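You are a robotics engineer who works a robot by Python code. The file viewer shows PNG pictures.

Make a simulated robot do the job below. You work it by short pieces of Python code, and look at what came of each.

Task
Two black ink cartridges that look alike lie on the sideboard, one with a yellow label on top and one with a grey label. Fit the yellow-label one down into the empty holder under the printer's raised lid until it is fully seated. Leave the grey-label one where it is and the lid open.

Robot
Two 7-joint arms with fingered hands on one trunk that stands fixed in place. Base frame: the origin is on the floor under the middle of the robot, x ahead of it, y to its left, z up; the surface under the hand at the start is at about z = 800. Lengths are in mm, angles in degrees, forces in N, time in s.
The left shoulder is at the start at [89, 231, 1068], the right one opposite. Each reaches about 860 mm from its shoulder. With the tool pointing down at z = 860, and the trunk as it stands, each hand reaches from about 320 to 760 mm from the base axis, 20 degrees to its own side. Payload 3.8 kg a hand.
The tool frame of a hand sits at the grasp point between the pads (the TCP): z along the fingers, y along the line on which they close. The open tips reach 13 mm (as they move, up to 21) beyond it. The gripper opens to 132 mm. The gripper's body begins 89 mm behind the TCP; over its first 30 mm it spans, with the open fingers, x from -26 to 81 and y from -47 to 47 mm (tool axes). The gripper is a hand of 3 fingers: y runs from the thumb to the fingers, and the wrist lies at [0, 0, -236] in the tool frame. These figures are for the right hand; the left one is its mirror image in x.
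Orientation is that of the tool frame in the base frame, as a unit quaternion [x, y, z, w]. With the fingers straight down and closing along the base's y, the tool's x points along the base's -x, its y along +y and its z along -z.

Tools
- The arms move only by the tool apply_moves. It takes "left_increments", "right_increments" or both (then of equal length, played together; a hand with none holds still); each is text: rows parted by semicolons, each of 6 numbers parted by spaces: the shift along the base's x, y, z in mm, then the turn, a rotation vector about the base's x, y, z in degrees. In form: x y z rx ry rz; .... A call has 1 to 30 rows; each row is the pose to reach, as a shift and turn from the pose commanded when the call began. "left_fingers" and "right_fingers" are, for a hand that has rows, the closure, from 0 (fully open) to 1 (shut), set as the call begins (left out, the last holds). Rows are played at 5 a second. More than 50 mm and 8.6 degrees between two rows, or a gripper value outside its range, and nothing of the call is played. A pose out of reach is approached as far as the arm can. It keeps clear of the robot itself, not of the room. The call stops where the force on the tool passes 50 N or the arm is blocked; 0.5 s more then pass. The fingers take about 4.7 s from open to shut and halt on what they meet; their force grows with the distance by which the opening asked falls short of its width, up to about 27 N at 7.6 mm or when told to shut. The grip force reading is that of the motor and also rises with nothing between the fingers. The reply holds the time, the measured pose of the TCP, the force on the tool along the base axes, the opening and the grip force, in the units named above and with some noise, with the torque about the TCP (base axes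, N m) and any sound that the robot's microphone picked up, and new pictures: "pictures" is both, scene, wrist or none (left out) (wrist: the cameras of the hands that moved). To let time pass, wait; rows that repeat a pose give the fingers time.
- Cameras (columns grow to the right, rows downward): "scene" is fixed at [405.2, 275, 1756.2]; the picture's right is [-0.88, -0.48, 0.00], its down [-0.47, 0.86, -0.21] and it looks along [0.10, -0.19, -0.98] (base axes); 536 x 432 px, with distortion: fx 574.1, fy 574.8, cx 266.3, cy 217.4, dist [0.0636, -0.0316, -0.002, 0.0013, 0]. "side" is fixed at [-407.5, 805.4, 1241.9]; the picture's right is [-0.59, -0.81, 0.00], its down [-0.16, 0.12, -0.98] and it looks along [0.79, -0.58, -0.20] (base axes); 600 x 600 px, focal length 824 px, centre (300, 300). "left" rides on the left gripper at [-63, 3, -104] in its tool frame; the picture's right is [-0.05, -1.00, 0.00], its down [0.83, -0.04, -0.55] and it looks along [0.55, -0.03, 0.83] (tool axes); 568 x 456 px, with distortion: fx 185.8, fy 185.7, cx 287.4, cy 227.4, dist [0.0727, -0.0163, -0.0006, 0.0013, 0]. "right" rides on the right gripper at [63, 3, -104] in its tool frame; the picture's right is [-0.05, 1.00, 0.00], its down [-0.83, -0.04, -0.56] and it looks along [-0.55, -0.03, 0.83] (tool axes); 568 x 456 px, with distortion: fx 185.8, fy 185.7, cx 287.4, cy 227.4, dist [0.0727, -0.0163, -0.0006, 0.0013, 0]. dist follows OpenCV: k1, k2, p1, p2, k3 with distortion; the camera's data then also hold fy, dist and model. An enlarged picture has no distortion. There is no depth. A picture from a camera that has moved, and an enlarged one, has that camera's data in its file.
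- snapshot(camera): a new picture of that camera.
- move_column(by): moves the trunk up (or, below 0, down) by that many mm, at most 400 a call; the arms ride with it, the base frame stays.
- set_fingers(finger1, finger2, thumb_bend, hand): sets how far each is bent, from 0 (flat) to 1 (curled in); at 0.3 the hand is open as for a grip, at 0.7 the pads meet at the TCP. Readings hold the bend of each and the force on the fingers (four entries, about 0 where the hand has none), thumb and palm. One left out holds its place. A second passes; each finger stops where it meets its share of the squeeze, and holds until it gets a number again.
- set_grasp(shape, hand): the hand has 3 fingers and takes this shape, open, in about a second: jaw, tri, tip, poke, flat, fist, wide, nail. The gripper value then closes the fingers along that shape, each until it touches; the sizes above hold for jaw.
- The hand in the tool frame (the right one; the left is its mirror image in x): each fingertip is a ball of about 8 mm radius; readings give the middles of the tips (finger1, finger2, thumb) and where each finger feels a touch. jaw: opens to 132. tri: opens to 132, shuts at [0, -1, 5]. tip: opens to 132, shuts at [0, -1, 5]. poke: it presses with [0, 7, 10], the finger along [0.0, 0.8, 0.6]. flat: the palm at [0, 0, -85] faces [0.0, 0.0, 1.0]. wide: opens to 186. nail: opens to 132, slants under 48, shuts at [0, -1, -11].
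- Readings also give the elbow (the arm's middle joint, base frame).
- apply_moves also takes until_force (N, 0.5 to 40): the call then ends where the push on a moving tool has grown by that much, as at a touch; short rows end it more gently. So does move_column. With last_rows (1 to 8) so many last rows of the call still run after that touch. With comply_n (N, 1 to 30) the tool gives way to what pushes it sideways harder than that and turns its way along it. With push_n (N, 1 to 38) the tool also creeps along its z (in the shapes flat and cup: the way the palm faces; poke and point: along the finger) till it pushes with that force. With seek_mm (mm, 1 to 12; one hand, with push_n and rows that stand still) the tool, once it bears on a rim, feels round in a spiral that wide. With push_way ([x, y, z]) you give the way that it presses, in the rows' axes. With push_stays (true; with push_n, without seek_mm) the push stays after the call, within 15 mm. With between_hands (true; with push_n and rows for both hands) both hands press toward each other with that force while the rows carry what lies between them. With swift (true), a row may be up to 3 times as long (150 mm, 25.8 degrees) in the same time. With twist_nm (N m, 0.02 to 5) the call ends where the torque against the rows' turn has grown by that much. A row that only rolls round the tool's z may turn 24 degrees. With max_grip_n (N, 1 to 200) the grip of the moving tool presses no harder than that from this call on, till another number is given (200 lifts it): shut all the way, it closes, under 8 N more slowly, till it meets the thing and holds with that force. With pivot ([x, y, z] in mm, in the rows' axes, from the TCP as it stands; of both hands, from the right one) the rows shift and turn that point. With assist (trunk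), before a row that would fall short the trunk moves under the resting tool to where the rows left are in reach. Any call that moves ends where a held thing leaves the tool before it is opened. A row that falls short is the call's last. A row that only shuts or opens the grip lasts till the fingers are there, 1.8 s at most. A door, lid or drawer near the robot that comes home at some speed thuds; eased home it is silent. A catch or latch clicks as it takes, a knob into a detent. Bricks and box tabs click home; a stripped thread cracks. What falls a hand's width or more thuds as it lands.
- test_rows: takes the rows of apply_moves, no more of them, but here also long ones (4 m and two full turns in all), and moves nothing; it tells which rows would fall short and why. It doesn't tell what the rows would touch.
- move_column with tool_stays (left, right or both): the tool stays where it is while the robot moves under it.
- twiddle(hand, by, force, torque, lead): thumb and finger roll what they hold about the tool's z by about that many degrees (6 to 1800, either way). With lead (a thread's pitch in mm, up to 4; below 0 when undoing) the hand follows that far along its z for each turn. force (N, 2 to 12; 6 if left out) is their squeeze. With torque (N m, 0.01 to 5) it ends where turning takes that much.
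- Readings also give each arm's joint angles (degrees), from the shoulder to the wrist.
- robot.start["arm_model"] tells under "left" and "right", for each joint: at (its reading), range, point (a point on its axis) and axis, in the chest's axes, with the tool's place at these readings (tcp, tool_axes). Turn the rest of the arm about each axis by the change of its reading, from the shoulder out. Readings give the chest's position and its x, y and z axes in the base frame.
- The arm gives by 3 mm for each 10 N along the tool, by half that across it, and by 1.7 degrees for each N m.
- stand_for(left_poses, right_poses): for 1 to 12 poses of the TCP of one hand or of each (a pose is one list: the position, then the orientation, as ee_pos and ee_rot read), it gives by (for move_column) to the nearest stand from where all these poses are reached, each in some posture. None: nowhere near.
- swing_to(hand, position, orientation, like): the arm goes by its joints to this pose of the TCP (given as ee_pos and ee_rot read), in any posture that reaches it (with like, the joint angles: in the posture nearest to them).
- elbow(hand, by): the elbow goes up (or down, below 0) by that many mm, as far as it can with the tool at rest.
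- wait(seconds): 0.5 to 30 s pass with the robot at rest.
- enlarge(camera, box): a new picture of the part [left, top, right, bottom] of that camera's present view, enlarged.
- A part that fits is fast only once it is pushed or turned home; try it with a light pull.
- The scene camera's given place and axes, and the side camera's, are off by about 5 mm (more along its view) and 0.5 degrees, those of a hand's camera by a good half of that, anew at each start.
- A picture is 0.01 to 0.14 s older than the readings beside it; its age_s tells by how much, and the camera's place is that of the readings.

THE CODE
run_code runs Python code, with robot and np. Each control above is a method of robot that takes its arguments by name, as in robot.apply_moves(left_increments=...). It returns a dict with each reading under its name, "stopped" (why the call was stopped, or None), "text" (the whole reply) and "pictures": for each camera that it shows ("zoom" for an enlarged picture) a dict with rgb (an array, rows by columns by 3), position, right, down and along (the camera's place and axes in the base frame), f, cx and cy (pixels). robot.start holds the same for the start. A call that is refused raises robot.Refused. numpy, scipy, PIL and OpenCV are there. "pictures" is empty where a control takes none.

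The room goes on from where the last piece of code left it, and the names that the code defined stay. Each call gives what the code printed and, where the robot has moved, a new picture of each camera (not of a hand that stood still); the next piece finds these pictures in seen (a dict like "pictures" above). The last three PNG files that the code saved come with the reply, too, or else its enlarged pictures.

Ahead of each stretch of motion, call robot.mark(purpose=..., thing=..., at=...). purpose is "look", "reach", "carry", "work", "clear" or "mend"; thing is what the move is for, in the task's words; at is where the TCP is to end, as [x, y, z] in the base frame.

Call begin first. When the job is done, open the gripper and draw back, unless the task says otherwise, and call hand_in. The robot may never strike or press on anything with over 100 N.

Request:
begin()

```text
The code runs in /workdir/runs/start0.
time: 0.0
left_ee_pos: [408.5, 338.8, 1107.6]
left_ee_rot: [0.0, 1.0, 0.001, 0.0]
left_ft_force: [-0.6, -0.5, -0.8]
left_wrist_torque: [0.02, 0.01, -0.01]
left_grip_width: 131.9
left_gripper_force: 0.0
left_shape: jaw
left_bend: [0.3, 0.3, 0.3]
left_finger forces: [0.1, 0.0, 0.0, 0.0, 0.1, 0.0]
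left_fingertips: [[-12.1, 74.2, 4.8], [12.0, 74.0, 4.9], [0.2, -74.8, 4.1]]
left_joint angles: [159.8, 96.2, -92.8, 102.4, -58.6, 115.2, -46.1]
left_elbow: [204.5, 501.0, 1200.8]
right_ee_pos: [439.3, -17.9, 1103.8]
right_ee_rot: [0.001, 1.0, 0.001, 0.0]
right_ft_force: [0.1, -0.5, -0.5]
right_wrist_torque: [-0.01, 0.02, 0.01]
right_grip_width: 132.2
right_gripper_force: 0.1
right_shape: jaw
right_bend: [0.3, 0.3, 0.3]
right_finger forces: [0.0, 0.0, 0.1, 0.0, 0.0, 0.1]
right_fingertips: [[12.2, 74.3, 5.6], [-12.4, 74.2, 4.9], [0.3, -74.9, 3.8]]
right_joint angles: [139.8, 43.5, -58.7, 85.9, 114.4, -115.2, -6.9]
right_elbow: [379.7, -277.3, 1203.9]
trunk travel left (down, up): [-349.0, 133.0]
chest position: [47.0, 0.0, 1048.4]
chest axes: [[0.8731, -0.0004, -0.4875], [0.0004, 1.0, 0.0], [0.4875, -0.0002, 0.8731]]
at 0 s; pictures: scene, right, left, side
```

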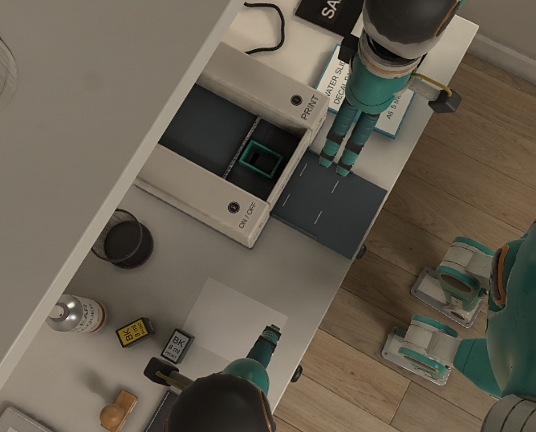

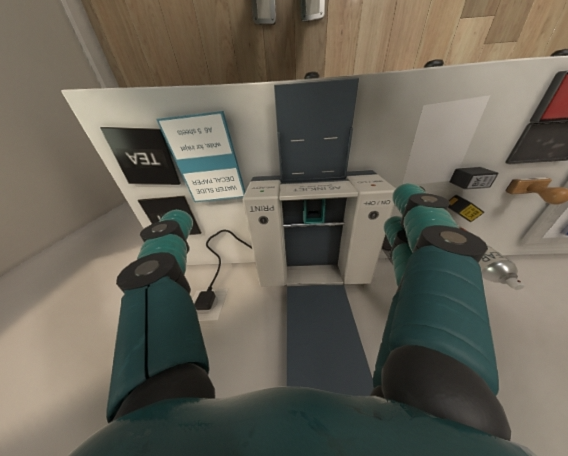

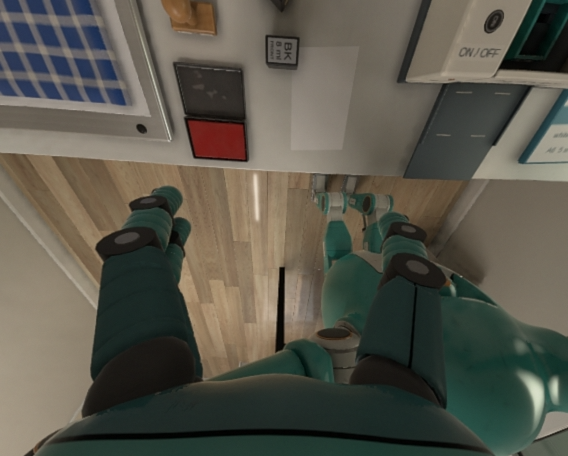

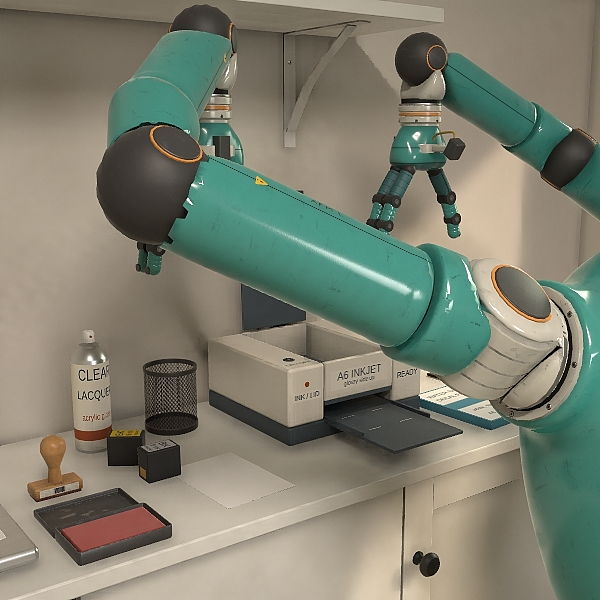

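```python
from PIL import Image
import cv2
print(robot.start.keys())
for k,v in robot.start['pictures'].items():
    print(k,{a:b for a,b in v.items() if a!='rgb'})
print(robot.start['arm_model'])
z1=robot.enlarge(camera='scene',box=[220,110,310,200])
z2=robot.enlarge(camera='scene',box=[105,295,205,375])
z3=robot.enlarge(camera='side',box=[90,400,200,500])
for z in (z1,z2,z3):
    print({a:b for a,b in z['pictures']['zoom'].items() if a!='rgb'}, z['pictures']['zoom']['rgb'].shape)
```

```text
dict_keys(['stopped', 'text', 'time', 'left_ee_pos', 'left_ee_rot', 'left_ft_force', 'left_wrist_torque', 'left_grip_width', 'left_gripper_force', 'left_shape', 'left_bend', 'left_finger forces', 'left_fingertips', 'left_joint angles', 'left_elbow', 'right_ee_pos', 'right_ee_rot', 'right_ft_force', 'right_wrist_torque', 'right_grip_width', 'right_gripper_force', 'right_shape', 'right_bend', 'right_finger forces', 'right_fingertips', 'right_joint angles', 'right_elbow', 'trunk travel left (down, up)', 'chest position', 'chest axes', 'pictures', 'arm_model'])
scene {'position': array([ 405.2,  275. , 1756.2]), 'right': array([-0.8761, -0.4822,  0.    ]), 'down': array([-0.4712,  0.856 , -0.2127]), 'along': array([ 0.1026, -0.1863, -0.9771]), 'f': 574.1, 'cx': 266.3, 'cy': 217.4, 'fy': 574.8, 'dist': array([ 0.0636, -0.0316, -0.002 ,  0.0013,  0.    ]), 'model': 'radial', 'age_s': 0.041}
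right {'position': array([ 375.3,  -15. , 1208.3]), 'right': array([0.0527, 0.9987, 0.0016]), 'down': array([ 0.8309, -0.0447,  0.5546]), 'along': array([ 0.5539, -0.0279, -0.8321]), 'f': 185.8, 'cx': 287.4, 'cy': 227.4, 'fy': 185.7, 'dist': array([ 0.0727, -0.0163, -0.0006,  0.0013,  0.    ]), 'model': 'radial', 'age_s': 0.034}
left {'position': array([ 471. ,  341.6, 1210.4]), 'right': array([ 5.140e-02, -9.987e-01, -2.000e-04]), 'down': array([-0.8308, -0.0428,  0.555 ]), 'along': array([-0.5543, -0.0283, -0.8318]), 'f': 185.8, 'cx': 287.4, 'cy': 227.4, 'fy': 185.7, 'dist': array([ 0.0727, -0.0163, -0.0006,  0.0013,  0.    ]), 'model': 'radial', 'age_s': 0.02}
side {'position': array([-407.5,  805.4, 1241.9]), 'right': array([-0.5883, -0.8087,  0.    ]), 'down': array([-0.1607,  0.1169, -0.9801]), 'along': array([ 0.7925, -0.5765, -0.1988]), 'f': 824.2, 'cx': 300.0, 'cy': 300.0, 'age_s': 0.045}
{'left': {'at': [159.78, 96.24, -92.82, 102.38, -58.56, 115.16, -46.09], 'range': [[-66.0, 170.0], [-23.0, 147.0], [-147.0, 147.0], [2.0, 144.0], [-164.0, 164.0], [-115.0, 115.0], [-172.0, 172.0]], 'point': [[20.0, 173.9, 0.0], [27.1, 231.2, 37.8], [33.4, 316.9, 82.3], [59.6, 503.4, 210.1], [98.4, 466.4, 294.1], [171.7, 339.4, 433.6], [198.5, 339.4, 385.6]], 'axis': [[0.0, -0.9553, -0.2955], [-0.9384, -0.1021, 0.3301], [-0.0656, -0.8853, -0.4603], [0.9206, 0.1243, -0.3703], [-0.362, 0.6274, -0.6894], [0.6053, 0.7207, 0.338], [-0.4878, 0.0002, 0.873]], 'slides': [False, False, False, False, False, False, False], 'tcp': [286.9, 339.4, 227.3], 'tool_axes': [[-0.873, -0.0003, -0.4878], [-0.0002, 1.0, -0.0003], [0.4878, -0.0002, -0.873]]}, 'right': {'at': [139.82, 43.45, -58.69, 85.89, 114.42, -115.17, -6.92], 'range': [[-66.0, 170.0], [-23.0, 147.0], [-147.0, 147.0], [2.0, 144.0],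 [-164.0, 164.0], [-115.0, 115.0], [-172.0, 172.0]], 'point': [[20.0, -173.9, 0.0], [33.2, -232.3, 34.4], [89.1, -253.6, 110.3], [215.2, -276.2, 298.5], [222.0, -199.1, 361.4], [199.5, -17.3, 447.4], [226.3, -17.3, 399.4]], 'axis': [[0.0, -0.9553, 0.2955], [0.764, -0.1907, -0.6164], [0.5786, -0.2203, 0.7853], [-0.8011, -0.3342, 0.4965], [-0.1112, 0.8982, 0.4252], [0.8667, -0.1217, 0.4837], [0.4874, 0.0003, -0.8732]], 'slides': [False, False, False, False, False, False, False], 'tcp': [314.7, -17.3, 241.1], 'tool_axes': [[-0.8732, 0.0012, -0.4874], [0.0009, 1.0, 0.0009], [0.4874, 0.0003, -0.8732]]}}
{'position': array([ 405.2,  275. , 1756.2]), 'right': array([-0.8761, -0.4822,  0.    ]), 'down': array([-0.4712,  0.856 , -0.2127]), 'along': array([ 0.1026, -0.1863, -0.9771]), 'f': 2781.4, 'cx': 274.1, 'cy': 517.8, 'age_s': 0.041} (434, 536, 3)
{'position': array([ 405.2,  275. , 1756.2]), 'right': array([-0.8761, -0.4822,  0.    ]), 'down': array([-0.4712,  0.856 , -0.2127]), 'along': array([ 0.1026, -0.1863, -0.9771]), 'f': 3091.1, 'cx': 865.0, 'cy': -413.6, 'age_s': 0.041} (434, 536, 3)
{'position': array([-407.5,  805.4, 1241.9]), 'right': array([-0.5883, -0.8087,  0.    ]), 'down': array([-0.1607,  0.1169, -0.9801]), 'along': array([ 0.7925, -0.5765, -0.1988]), 'f': 4495.9, 'cx': 1145.5, 'cy': -518.2, 'age_s': 0.045} (600, 600, 3)
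at 0 s; pictures: 002_zoom.png, 003_zoom.png, 004_zoom.png
```

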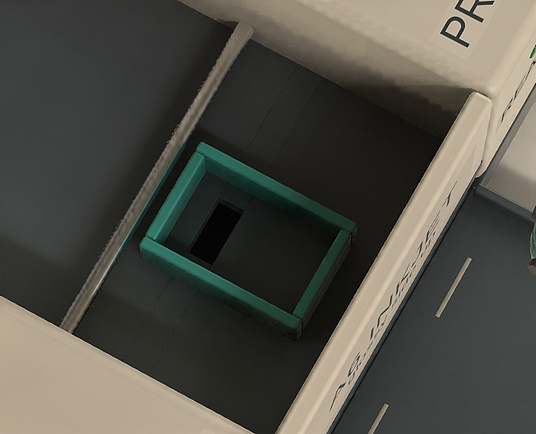

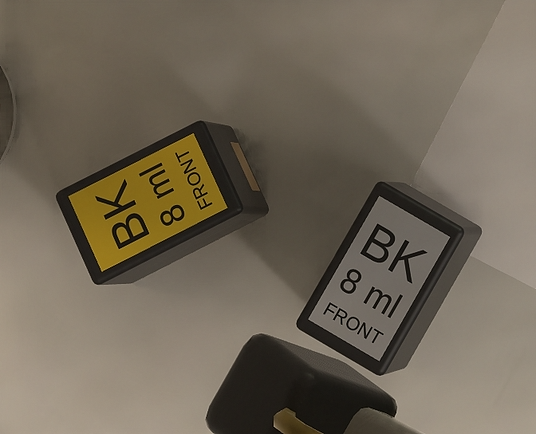

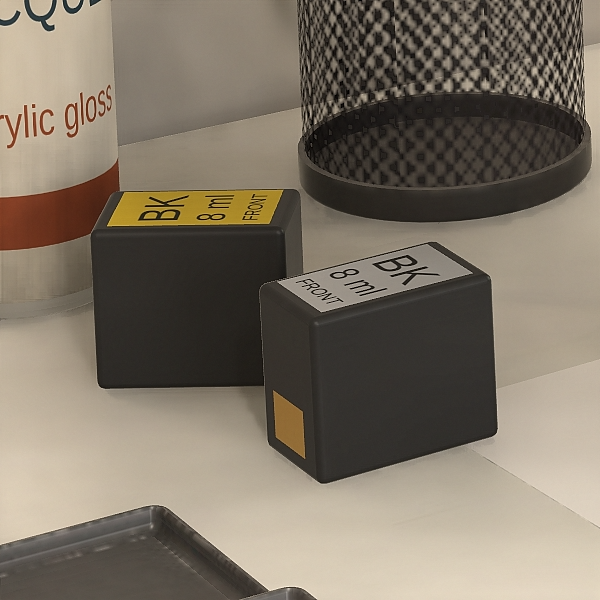

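```python
z4=robot.enlarge(camera='right',box=[270,170,370,250])
z5=robot.enlarge(camera='side',box=[195,270,475,470])
z6=robot.enlarge(camera='left',box=[440,0,568,100])
for z in (z4,z5,z6):
    print({a:b for a,b in z['pictures']['zoom'].items() if a!='rgb'}, z['pictures']['zoom']['rgb'].shape)
```

```text
{'position': array([ 375.3,  -15. , 1208.3]), 'right': array([0.0527, 0.9987, 0.0016]), 'down': array([ 0.8309, -0.0447,  0.5546]), 'along': array([ 0.5539, -0.0279, -0.8321]), 'f': 1057.7, 'cx': 101.9, 'cy': 324.6, 'age_s': 0.034} (453, 568, 3)
{'position': array([-407.5,  805.4, 1241.9]), 'right': array([-0.5883, -0.8087,  0.    ]), 'down': array([-0.1607,  0.1169, -0.9801]), 'along': array([ 0.7925, -0.5765, -0.1988]), 'f': 1766.2, 'cx': 225.0, 'cy': 150.0, 'age_s': 0.045} (600, 600, 3)
{'position': array([ 471. ,  341.6, 1210.4]), 'right': array([ 5.140e-02, -9.987e-01, -2.000e-04]), 'down': array([-0.8308, -0.0428,  0.555 ]), 'along': array([-0.5543, -0.0283, -0.8318]), 'f': 868.0, 'cx': -657.1, 'cy': 997.4, 'age_s': 0.02} (453, 568, 3)
at 0 s; pictures: 005_zoom.png, 006_zoom.png, 007_zoom.png
```

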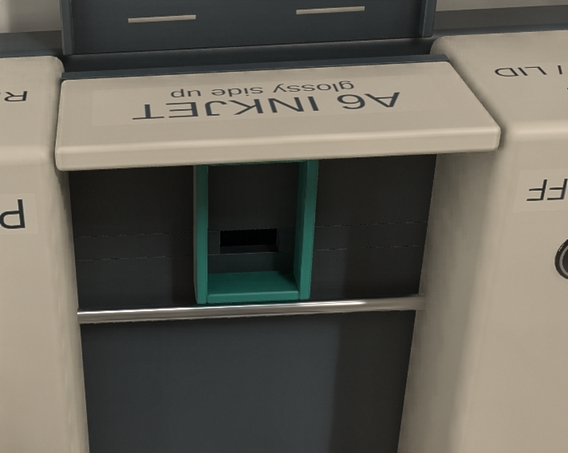

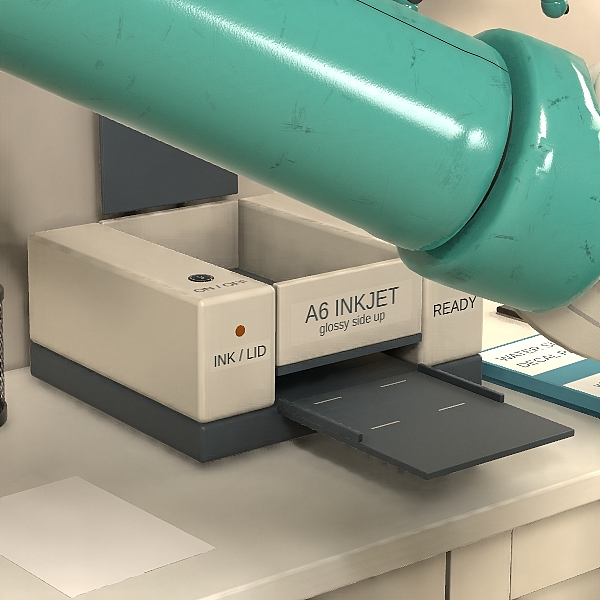

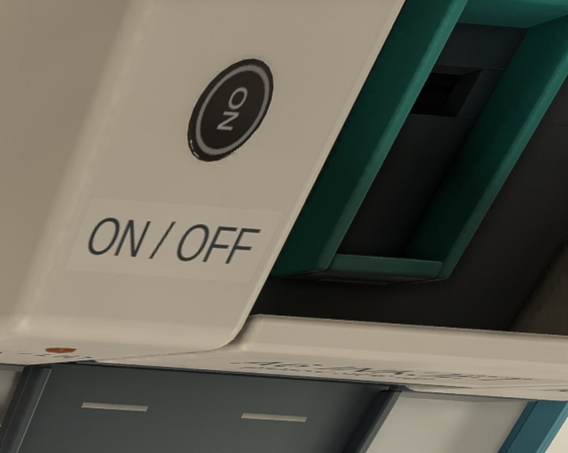

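```python
def P(z): return z['pictures']['zoom']
def ray(p,uv):
    u,v=uv
    fy=p.get('fy',p['f'])
    if 'dist' in p:
        K=np.array([[p['f'],0,p['cx']],[0,fy,p['cy']],[0,0,1]])
        x,y=cv2.undistortPoints(np.array([[[u,v]]],float),K,np.array(p['dist']))[0,0]
    else:
        x,y=(u-p['cx'])/p['f'],(v-p['cy'])/fy
    d=x*np.array(p['right'])+y*np.array(p['down'])+np.array(p['along'])
    return np.array(p['position'],float),d/np.linalg.norm(d)
def onz(p,uv,z):
    o,d=ray(p,uv); return o+d*(z-o[2])/d[2]
def tri(*obs):
    A=np.zeros((3,3));b=np.zeros(3);rs=[]
    for p,uv in obs:
        o,d=ray(p,uv);M=np.eye(3)-np.outer(d,d);A+=M;b+=M@o;rs.append((o,M))
    X=np.linalg.solve(A,b)
    return X.round(1),[round(float(np.linalg.norm(M@(X-o))),1) for o,M in rs]
def proj(p,X):
    X=np.atleast_2d(X)-p['position']
    c=np.stack([X@p['right'],X@p['down'],X@p['along']],1)
    fy=p.get('fy',p['f'])
    K=np.array([[p['f'],0,p['cx']],[0,fy,p['cy']],[0,0,1]])
    return cv2.projectPoints(c,np.zeros(3),np.zeros(3),K,np.array(p.get('dist',np.zeros(5))))[0][:,0]
def save(p,name,box=None,s=2,gamma=1.0):
    im=p['rgb'].astype(np.float32)/255
    im=(im**gamma*255).astype(np.uint8)
    im=Image.fromarray(im)
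    if box: im=im.crop(box)
    im.resize((int(im.width*s),int(im.height*s)),Image.BICUBIC).save(name)
save(P(z1),'a.png',(120,120,380,360),4,0.6)
save(P(z2),'b.png',(40,100,300,300),4,0.6)
save(P(z6),'c.png',(260,0,568,320),3,0.55)
```

```text
at 0 s; pictures: a.png, b.png, c.png
```

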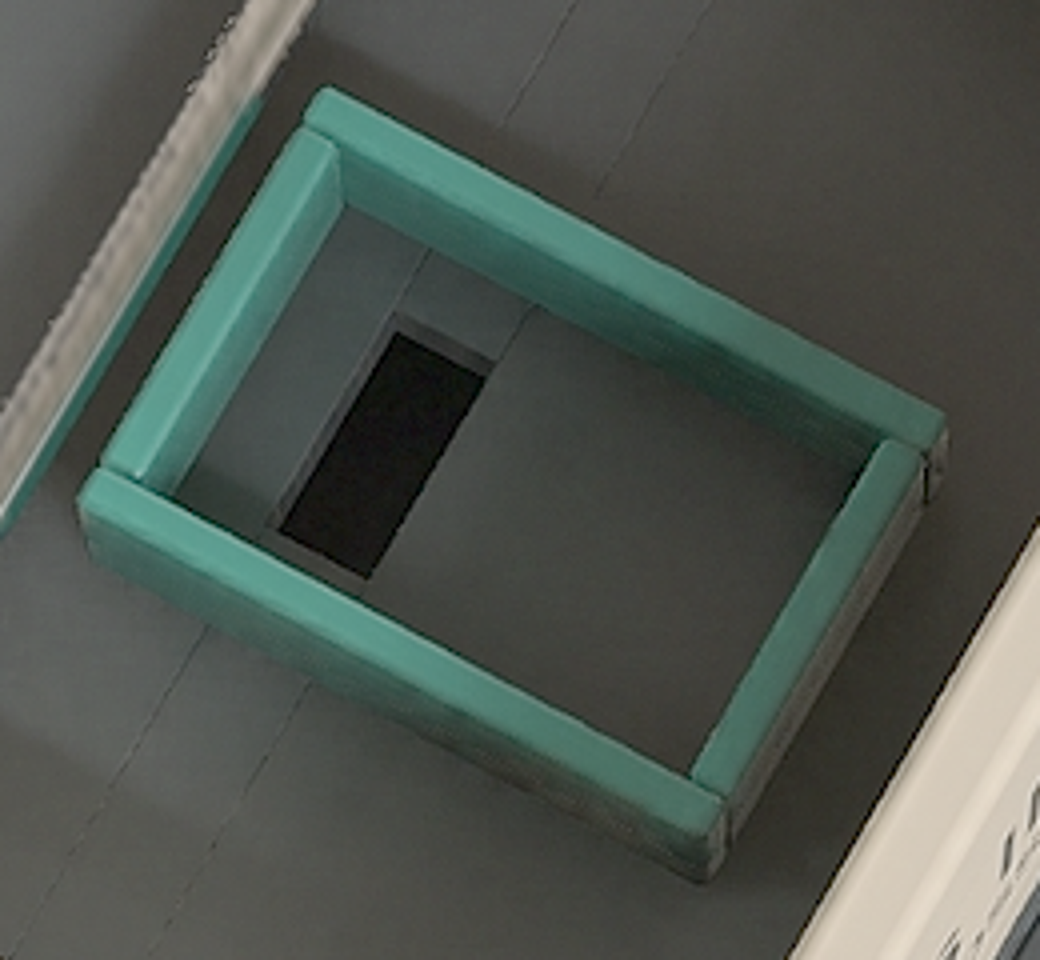

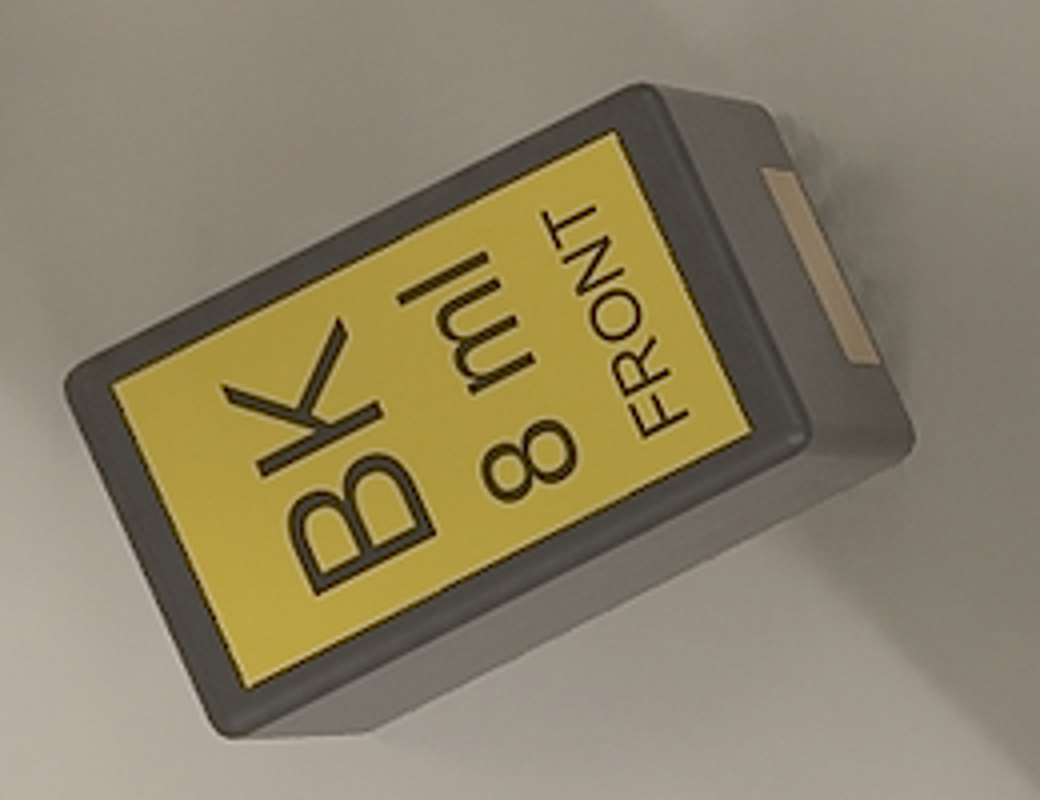

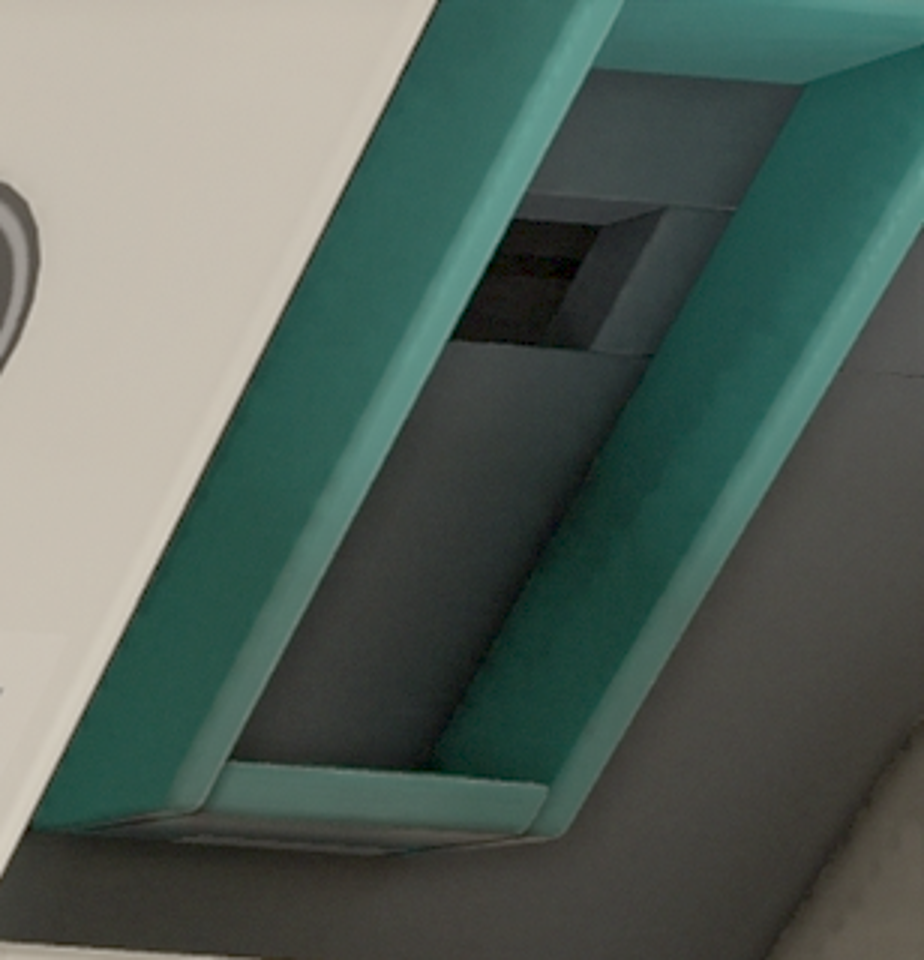

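```python
z7=robot.enlarge(camera='right',box=[435,160,515,230])
z8=robot.enlarge(camera='left',box=[235,0,335,80])
z9=robot.enlarge(camera='right',box=[285,185,345,235])
save(P(z7),'a.png',None,2,0.7)
save(P(z8),'b.png',None,2,0.7)
save(P(z9),'c.png',None,2,0.6)
```

```text
at 0 s; pictures: a.png, b.png, c.png
```

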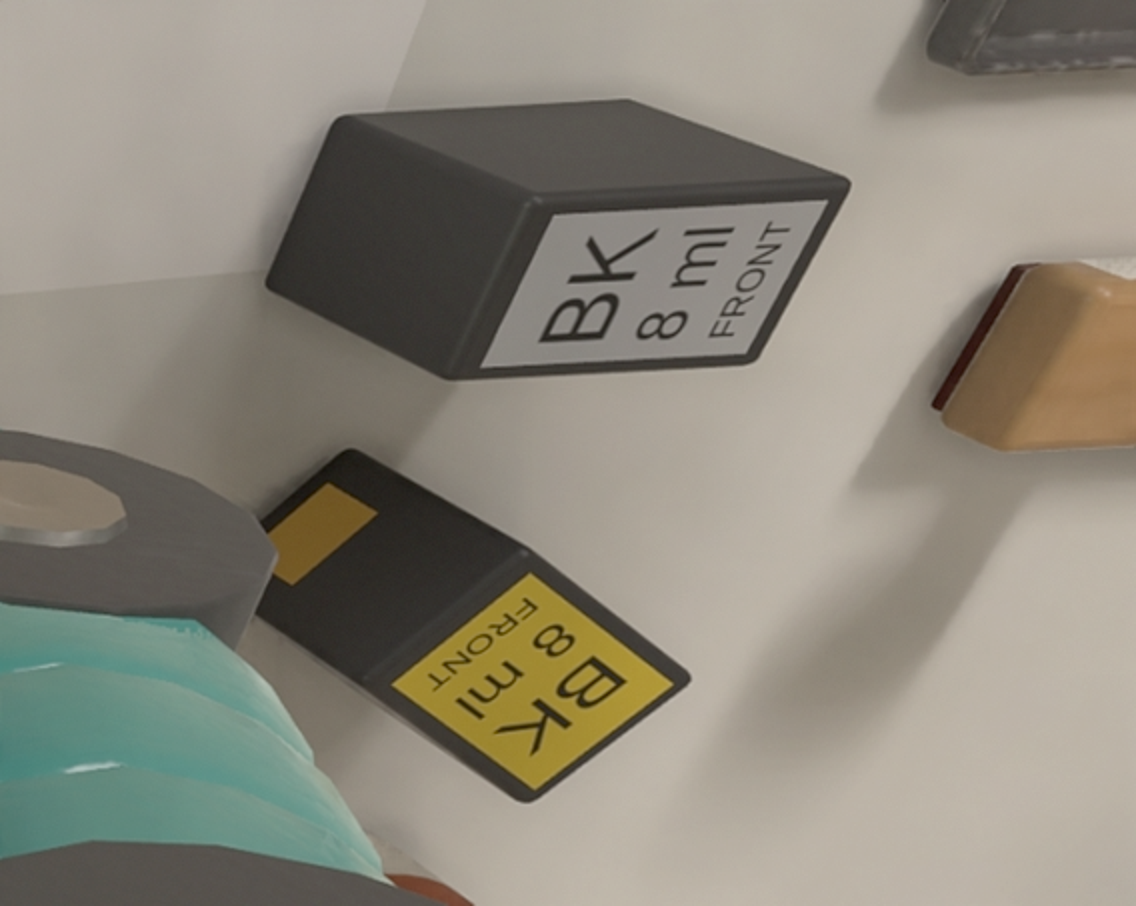

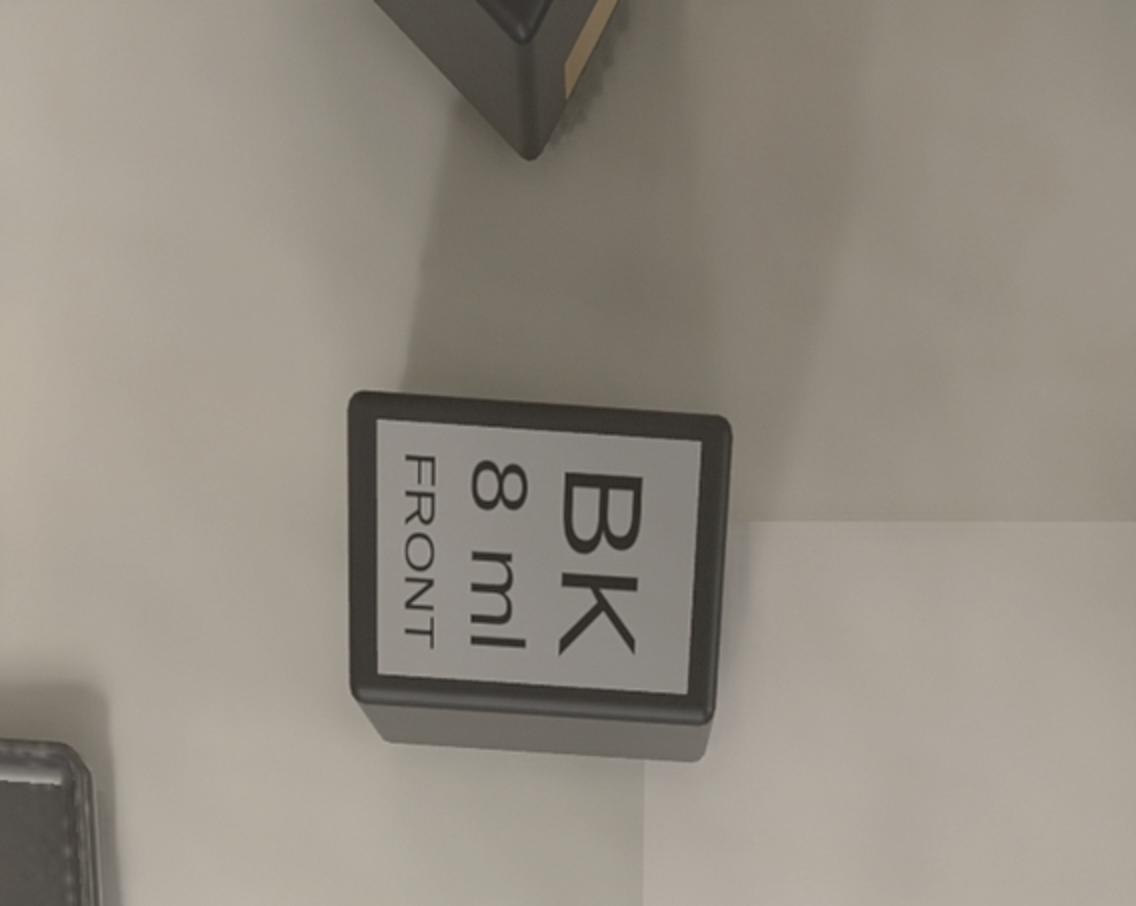

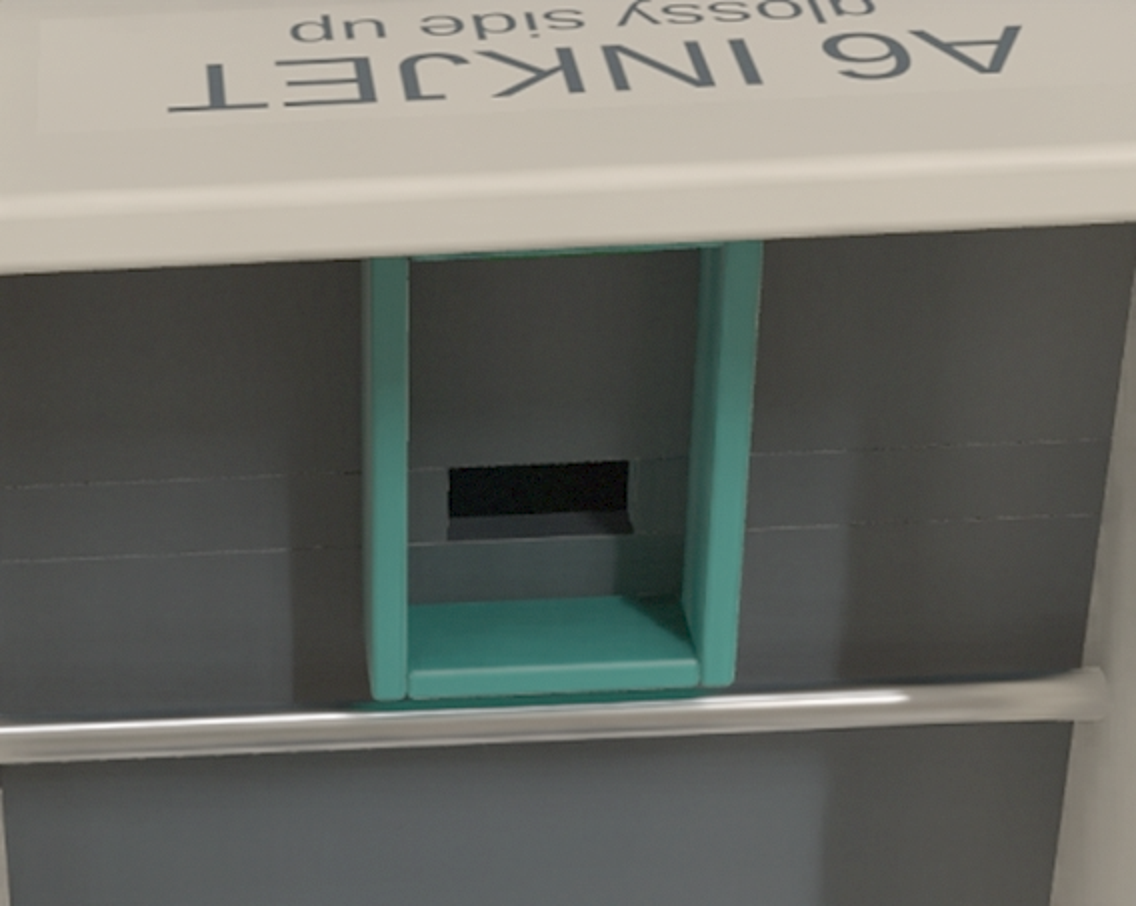

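```python
def c(uv,s,o=(0,0)): return (uv[0]/s+o[0]-0.5*(1-1/s),uv[1]/s+o[1]-0.5*(1-1/s))
Ys=[c(u,4,(40,100)) for u in [(247,688),(110,385),(613,130),(751,430)]]
Yr=[c(u,2) for u in [(675,684),(535,791),(391,685),(531,573)]]
Yd=[(106,227),(124,192),(283,190),(270,224)]
Y=[]
for a,b,d in zip(Ys,Yr,Yd):
    t=tri((P(z2),a),(P(z7),b),(P(z3),d));print('Y',t);Y.append(t[0])
Y=np.array(Y);print(Y.mean(0)); fr=(Y[2]+Y[3]-Y[0]-Y[1])/2;print(fr,np.degrees(np.arctan2(fr[1],fr[0])),np.linalg.norm(fr),np.linalg.norm(Y[0]-Y[1]))
Gs=[(380,196),(459,228),(379,361),(308,320)]
Gl=[c(u,2) for u in [(702,441),(687,694),(378,674),(377,419)]]
Gr=[c(u,2) for u in [(481,368),(553,214),(828,200),(746,353)]]
Gd=[(427,244),(472,272),(323,312),(277,281)]
for a,l,b,d in zip(Gs,Gl,Gr,Gd):
    print('G',tri((P(z2),a),(P(z8),l),(P(z7),b),(P(z3),d)),tri((P(z8),l),(P(z7),b)))
# paper corner
print('paper',tri((P(z5),(215,547)),(robot.start['pictures']['left'],(346,150))),tri((P(z5),(71,597)),(robot.start['pictures']['left'],(291,149))))
# slot corners on the holder's floor
print('slot back right',tri((P(z1),c((393,313),4,(120,120))),(P(z9),c((447,540),2)),(P(z6),c((667,207),3,(260,0)))))
print('slot front right',tri((P(z1),c((497,362),4,(120,120))),(P(z9),c((448,467),2)),(P(z6),c((590,350),3,(260,0)))))
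print('rim back right',tri((P(z1),c((323,85),4,(120,120))),(P(z9),c((372,700),2))))
print('rim back left',tri((P(z1),c((78,505),4,(120,120))),(P(z9),c((735,686),2))))
print('rim front right',tri((P(z1),c((947,415),4,(120,120))),(P(z6),c((565,836),3,(260,0)))))
print('rim front left',tri((P(z1),c((703,842),4,(120,120))),(P(z6),c((165,812),3,(260,0)))))
print('front wall top left',tri((P(z5),(277,285)),(P(z4),(499,135))))
print('front wall top right',tri((P(z1),(483,95)),(P(z4),(56,160))))
```

```text
Y (array([600.4, 388.9, 840.1]), [5.2, 4.4, 3.5])
Y (array([620.5, 375.3, 840.2]), [5.2, 4.4, 3.5])
Y (array([598.2, 342. , 840.1]), [5.2, 4.2, 3.4])
Y (array([577.9, 355.4, 840.2]), [5.0, 4.2, 3.3])
[599.25 365.4  840.15]
[-2.24000000e+01 -3.34000000e+01  5.68434189e-14] -123.84812444783825 40.2159172467818 24.268910152703604
G (array([539.8, 331.4, 840.9]), [4.8, 2.5, 5.0, 3.0]) (array([540. , 331.4, 844.7]), [3.3, 3.3])
G (array([515.5, 330.5, 841.2]), [7.1, 2.8, 4.8, 4.0]) (array([516. , 331.5, 844.4]), [3.2, 3.2])
G (array([515.8, 371.4, 840.5]), [4.4, 2.6, 4.8, 2.8]) (array([516. , 371. , 844.7]), [3.2, 3.2])
G (array([539.8, 371.5, 840.6]), [4.5, 2.5, 4.8, 2.9]) (array([539.8, 371.1, 844.6]), [3.2, 3.2])
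paper (array([396.2, 222.3, 799. ]), [5.1, 5.1]) (array([391. , 330.9, 797.5]), [0.8, 0.8])
slot back right (array([571.8,  19.1, 860.1]), [3.7, 4.5, 3.8])
slot front right (array([562.1,  19. , 860.1]), [4.0, 4.5, 3.8])
rim back right (array([579.4,   9.3, 889.2]), [1.2, 1.2])
rim back left (array([579.8,  50.1, 888.4]), [1.5, 1.5])
rim front right (array([523.9,   3. , 864.4]), [0.5, 0.5])
rim front left (array([523.8,  45.6, 864.7]), [0.3, 0.3])
front wall top left (array([508.6,  96.4, 914. ]), [1.1, 1.1])
front wall top right (array([500.5, -33.2, 933.6]), [1.4, 1.4])
at 0 s; pictures: none, as the robot has not moved
```

```python
z10=robot.enlarge(camera='scene',box=[30,190,230,380])
z11=robot.enlarge(camera='side',box=[20,310,230,520])
z12=robot.enlarge(camera='side',box=[350,90,500,250])
save(P(z10),'a.png',None,2,0.7)
save(P(z11),'b.png',None,1.5,1)
save(P(z12),'c.png',None,1.5,1)
```

```text
at 0 s; pictures: a.png, b.png, c.png
```

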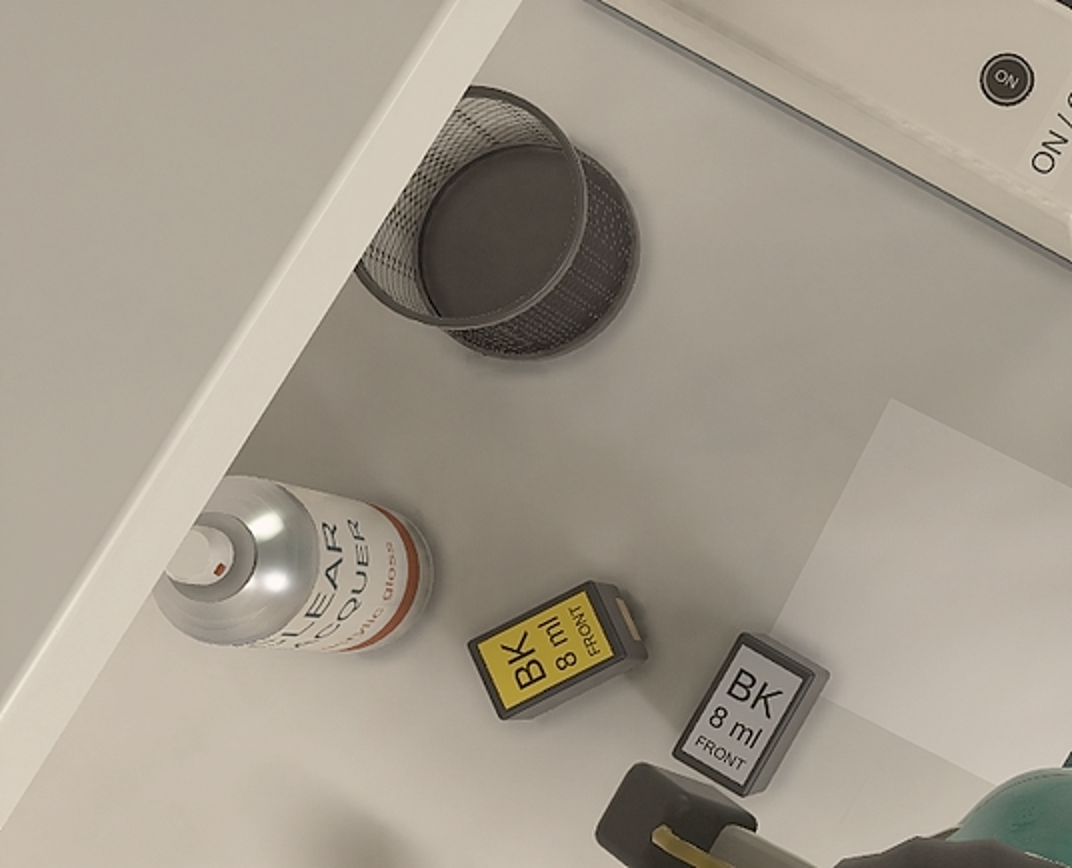

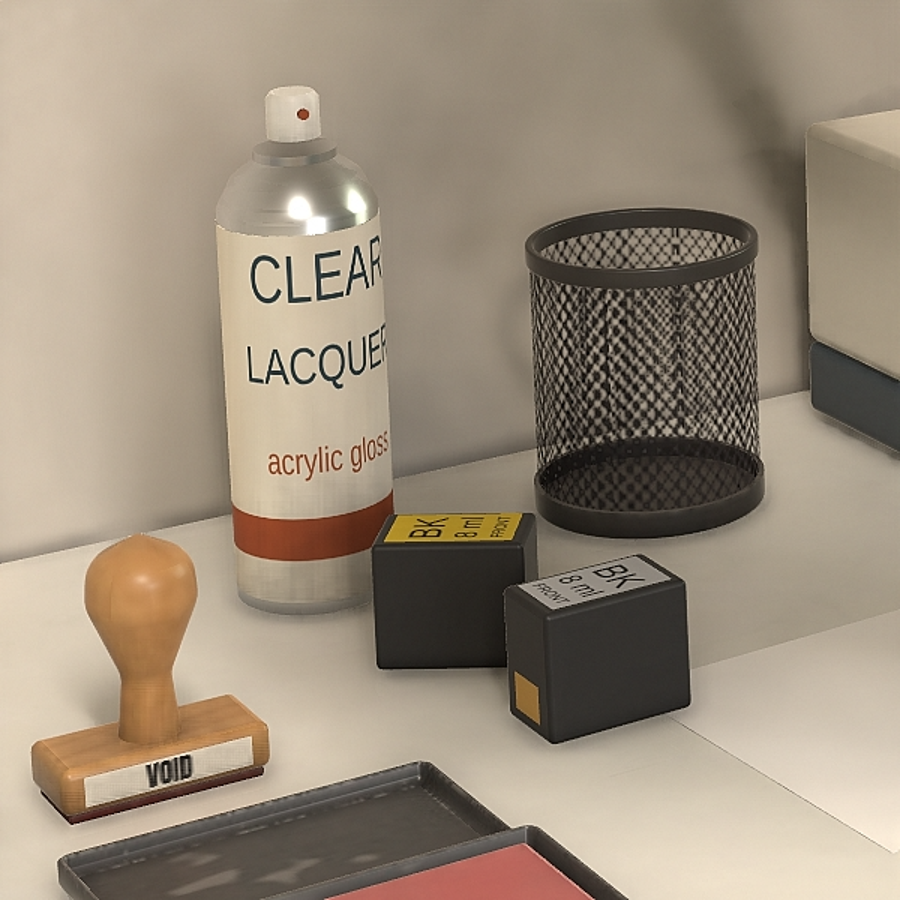

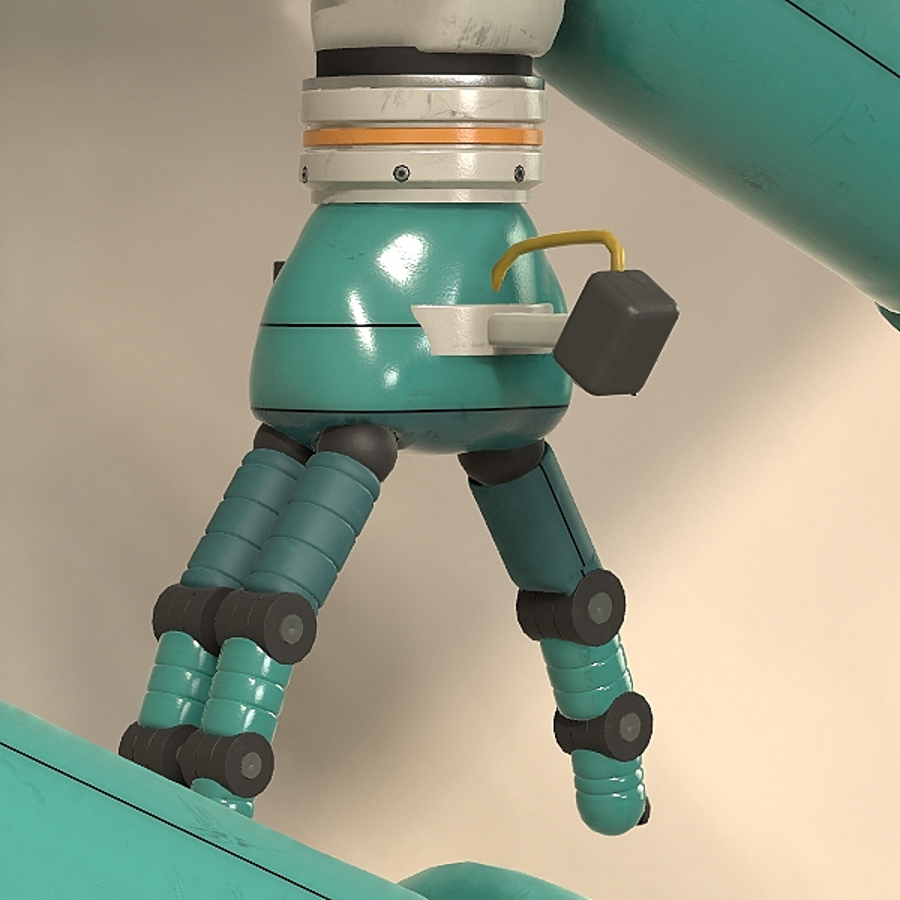

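```python
from scipy.spatial.transform import Rotation as Rot
from scipy.optimize import least_squares
S0=robot.start['pictures']
obs={}
def add(n,cam,p,uv,sig=1.0): obs.setdefault(n,[]).append((cam,p,uv,sig))
for i in range(4):
    add(f'Y{i}','scene',P(z2),Ys[i]);add(f'Y{i}','right',P(z7),Yr[i]);add(f'Y{i}','side',P(z3),Yd[i],1.5)
    if i!=1: add(f'G{i}','scene',P(z2),Gs[i],1.5)
    add(f'G{i}','right',P(z7),Gr[i]);add(f'G{i}','side',P(z3),Gd[i],1.5);add(f'G{i}','left',P(z8),Gl[i])
add('sBR','scene',P(z1),c((393,313),4,(120,120)));add('sBR','right',P(z9),c((447,540),2));add('sBR','left',P(z6),c((667,207),3,(260,0)))
add('sFR','scene',P(z1),c((497,362),4,(120,120)));add('sFR','right',P(z9),c((448,467),2));add('sFR','left',P(z6),c((590,350),3,(260,0)))
add('sBL','scene',P(z1),c((267,527),4,(120,120)));add('sBL','right',P(z9),c((634,533),2))
add('sFL','scene',P(z1),c((369,580),4,(120,120)));add('sFL','right',P(z9),c((637,459),2))
add('rBR','scene',P(z1),c((323,85),4,(120,120)),2);add('rBR','right',P(z9),c((372,700),2),2)
add('rBL','scene',P(z1),c((78,505),4,(120,120)),2);add('rBL','right',P(z9),c((735,686),2),2)
add('rFR','scene',P(z1),c((947,415),4,(120,120)),2);add('rFR','left',P(z6),c((565,836),3,(260,0)),2)
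add('rFL','scene',P(z1),c((703,842),4,(120,120)),2);add('rFL','left',P(z6),c((165,812),3,(260,0)),2)
add('ON','scene',P(z10),c((1006,79),2));add('ON','left',P(z6),(232,110),2);add('ON','side',P(z5),(201,277))
add('led','left',P(z6),(61,350),2);add('led','side',P(z5),(240,330))
add('pap1','scene',P(z10),c((891,398),2));add('pap1','side',P(z5),(78,476));add('pap1','left',S0['left'],(359,46))
add('pap2','side',P(z5),(215,547));add('pap2','left',S0['left'],(346,150));add('pap2','right',S0['right'],(423,105));add('pap2','scene',S0['scene'],(288,316))
add('pap3','side',P(z5),(71,597));add('pap3','left',S0['left'],(291,149));add('pap3','right',S0['right'],(489,96))
add('nozzle','scene',P(z10),c((220,570),2));add('nozzle','side',P(z11),c((303,114),1.5))
add('cantop','scene',P(z10),c((188,552),2),3);add('cantop','side',P(z11),c((291,91),1.5),3)
add('cuptop','scene',P(z10),c((465,206),2),3);add('cuptop','side',P(z11),c((642,240),1.5),3)
add('Ybot','scene',P(z2),c((915,445),4,(40,100)),2);add('Ybot','left',P(z8),c((531,160),2),2);add('Ybot','right',P(z7),c((349,449),2),2)
cams=['scene','side','left','right']
def corr(p,d):
    q=dict(p);R=Rot.from_rotvec(np.radians(d[3:]))
    q['position']=p['position']+d[:3]
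    for k in('right','down','along'):q[k]=R.apply(p[k])
    return q
names=list(obs)
X0=np.array([tri(*[(p,uv) for _,p,uv,_ in obs[n]])[0] for n in names])
pri={'scene':[4,4,6,.4,.4,.4],'side':[6,6,4,.4,.4,.4],'left':[2,2,2,.25,.25,.25],'right':[2,2,2,.25,.25,.25]}
def res(x):
    D=x[:24].reshape(4,6);X=x[24:].reshape(-1,3);r=[]
    for i,cn in enumerate(cams): r+=list(D[i]/pri[cn])
    for n,Xi in zip(names,X):
        for cn,p,uv,s in obs[n]:
            r+=list((proj(corr(p,D[cams.index(cn)]),Xi)[0]-uv)/s)
    return np.array(r)
sol=least_squares(res,np.r_[np.zeros(24),X0.ravel()])
D=dict(zip(cams,sol.x[:24].reshape(4,6)));XX=dict(zip(names,sol.x[24:].reshape(-1,3)))
np.set_printoptions(suppress=True,precision=2,linewidth=150)
print(sol.cost,D)
for n in names: print(n,XX[n])
sc=corr(S0['scene'],D['scene']);sd=corr(S0['side'],D['side'])
for z in (1420,1450,1480,1510):
    print(z,onz(sc,(245,0),z),onz(sc,(0,385),z),onz(sd,(443,22),z))
def quat(yaw): return (Rot.from_euler('z',yaw,degrees=True)*Rot.from_quat([0,1,0,0])).as_quat()
print(robot.stand_for(left_poses=[[599,365,835,*quat(56)],[552,25,890,*quat(0)],[552,25,980,*quat(0)]]))
print(robot.stand_for(left_poses=[[599,365,835,*quat(236)],[552,25,890,*quat(180)],[552,25,980,*quat(180)]]))
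```

```text
15.161315732162812 {'scene': array([-0.45,  0.9 ,  1.03,  0.16, -0.19,  0.27]), 'side': array([ 0.3 , -2.11,  0.67,  0.05, -0.09, -0.07]), 'left': array([ 1.71, -0.24,  1.03, -0.12, -0.15,  0.02]), 'right': array([-1.63,  0.25, -1.32, -0.08,  0.26,  0.02])}
Y0 [599.31 389.22 840.92]
G0 [540.11 331.23 841.57]
Y1 [619.53 375.7  840.95]
G1 [516.09 331.24 841.57]
Y2 [597.18 342.36 840.78]
G2 [516.02 371.19 841.15]
Y3 [576.96 355.73 841.  ]
G3 [540.08 371.31 841.17]
sBR [573.6   19.47 858.09]
sFR [563.73  19.38 858.25]
sBL [573.51  41.42 858.6 ]
sFL [563.64  41.37 858.62]
rBR [585.65   9.38 873.66]
rBL [585.3   51.4  874.55]
rFR [525.92   9.51 873.83]
rFL [525.54  51.83 874.74]
ON [546.68 128.87 917.82]
led [501.29 129.1  891.53]
pap1 [544.39 231.58 798.78]
pap2 [397.72 223.76 799.46]
pap3 [392.5  328.46 798.71]
nozzle [668.96 380.85 965.11]
cantop [678.36 380.58 970.9 ]
cuptop [686.96 250.75 896.19]
Ybot [573.33 354.32 800.11]
1420 [ 523.67   93.76 1420.  ] [ 525.18  368.93 1420.  ] [ 589.88 -212.31 1420.  ]
1450 [ 513.09  109.96 1450.  ] [ 514.47  360.66 1450.  ] [ 758.48 -384.03 1450.  ]
1480 [ 502.51  126.16 1480.  ] [ 503.75  352.38 1480.  ] [ 927.07 -555.75 1480.  ]
1510 [ 491.93  142.37 1510.  ] [ 493.04  344.1  1510.  ] [1095.66 -727.47 1510.  ]
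{'stopped': None, 'text': 'by: 0.0', 'by': 0.0, 'pictures': {}}
{'stopped': None, 'text': 'by: 0.0', 'by': 0.0, 'pictures': {}}
at 0 s; pictures: scene, side
```

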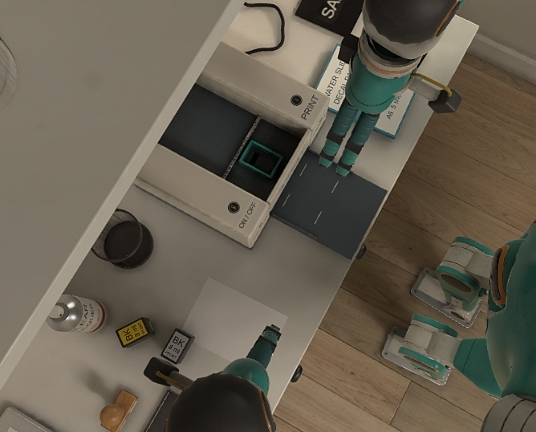

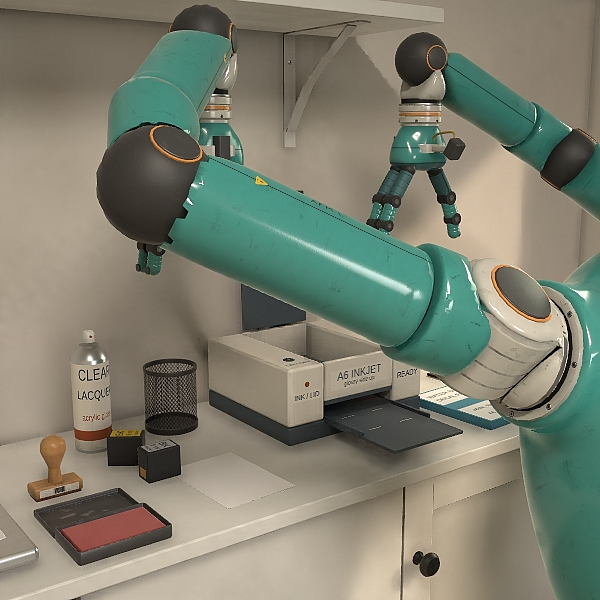

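```python
print('wall',onz(sc,(480,55),0),onz(sc,(536,85),0))
cmd={'left':np.array([*robot.start['left_ee_pos'],0.0]),'right':np.array([*robot.start['right_ee_pos'],0.0])}
def ease(n): 
    t=np.arange(1,n+1)/n; return t*t*(3-2*t)
def bez(pts,n):
    pts=np.array(pts,float);out=[]
    for t in ease(n):
        q=pts.copy()
        while len(q)>1:q=q[:-1]*(1-t)+q[1:]*t
        out.append(q[0])
    return np.array(out)
def rows(hand,path):
    d=np.array(path)-cmd[hand]
    st=np.diff(np.vstack([np.zeros(4),d]),axis=0)
    assert np.linalg.norm(st[:,:3],axis=1).max()<50 and abs(st[:,3]).max()<8.6,st
    return '; '.join(f'{a[0]:.2f} {a[1]:.2f} {a[2]:.2f} 0 0 {a[3]:.2f}' for a in d)
pre=np.array([598.2,365.8,895,56.2])
path1=bez([cmd['left'],[490,350,1075,22],[598.2,365.8,1000,56.2],pre],15)
print(path1)
print(robot.test_rows(left_increments=rows('left',np.vstack([path1,[598.2,365.8,865,56.2],[598.2,365.8,838,56.2]])))['text'])
```

```text
wall [ 248.58 -868.69    0.  ] [  47.27 -857.69    0.  ]
[[ 411.63  339.23 1106.33    0.85]
 [ 420.55  340.46 1102.55    3.29]
 [ 434.64  342.42 1096.07    7.21]
 [ 453.12  345.01 1086.6    12.45]
 [ 474.92  348.08 1073.91   18.76]
 [ 498.61  351.45 1057.95   25.74]
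 [ 522.47  354.86 1038.95   32.89]
 [ 544.75  358.06 1017.41   39.65]
 [ 563.86  360.82  994.19   45.51]
 [ 578.73  362.97  970.4    50.11]
 [ 588.94  364.45  947.42   53.29]
 [ 594.84  365.31  926.77   55.14]
 [ 597.45  365.69  910.09   55.96]
 [ 598.15  365.79  899.     56.18]
 [ 598.2   365.8   895.     56.2 ]]
every row is in reach
left fingertips at the last pose, as now bent (base frame): [[543.0, 417.0, 832.0], [530.0, 398.0, 832.0], [660.0, 325.0, 833.0]]
at 0 s; pictures: scene, side
```

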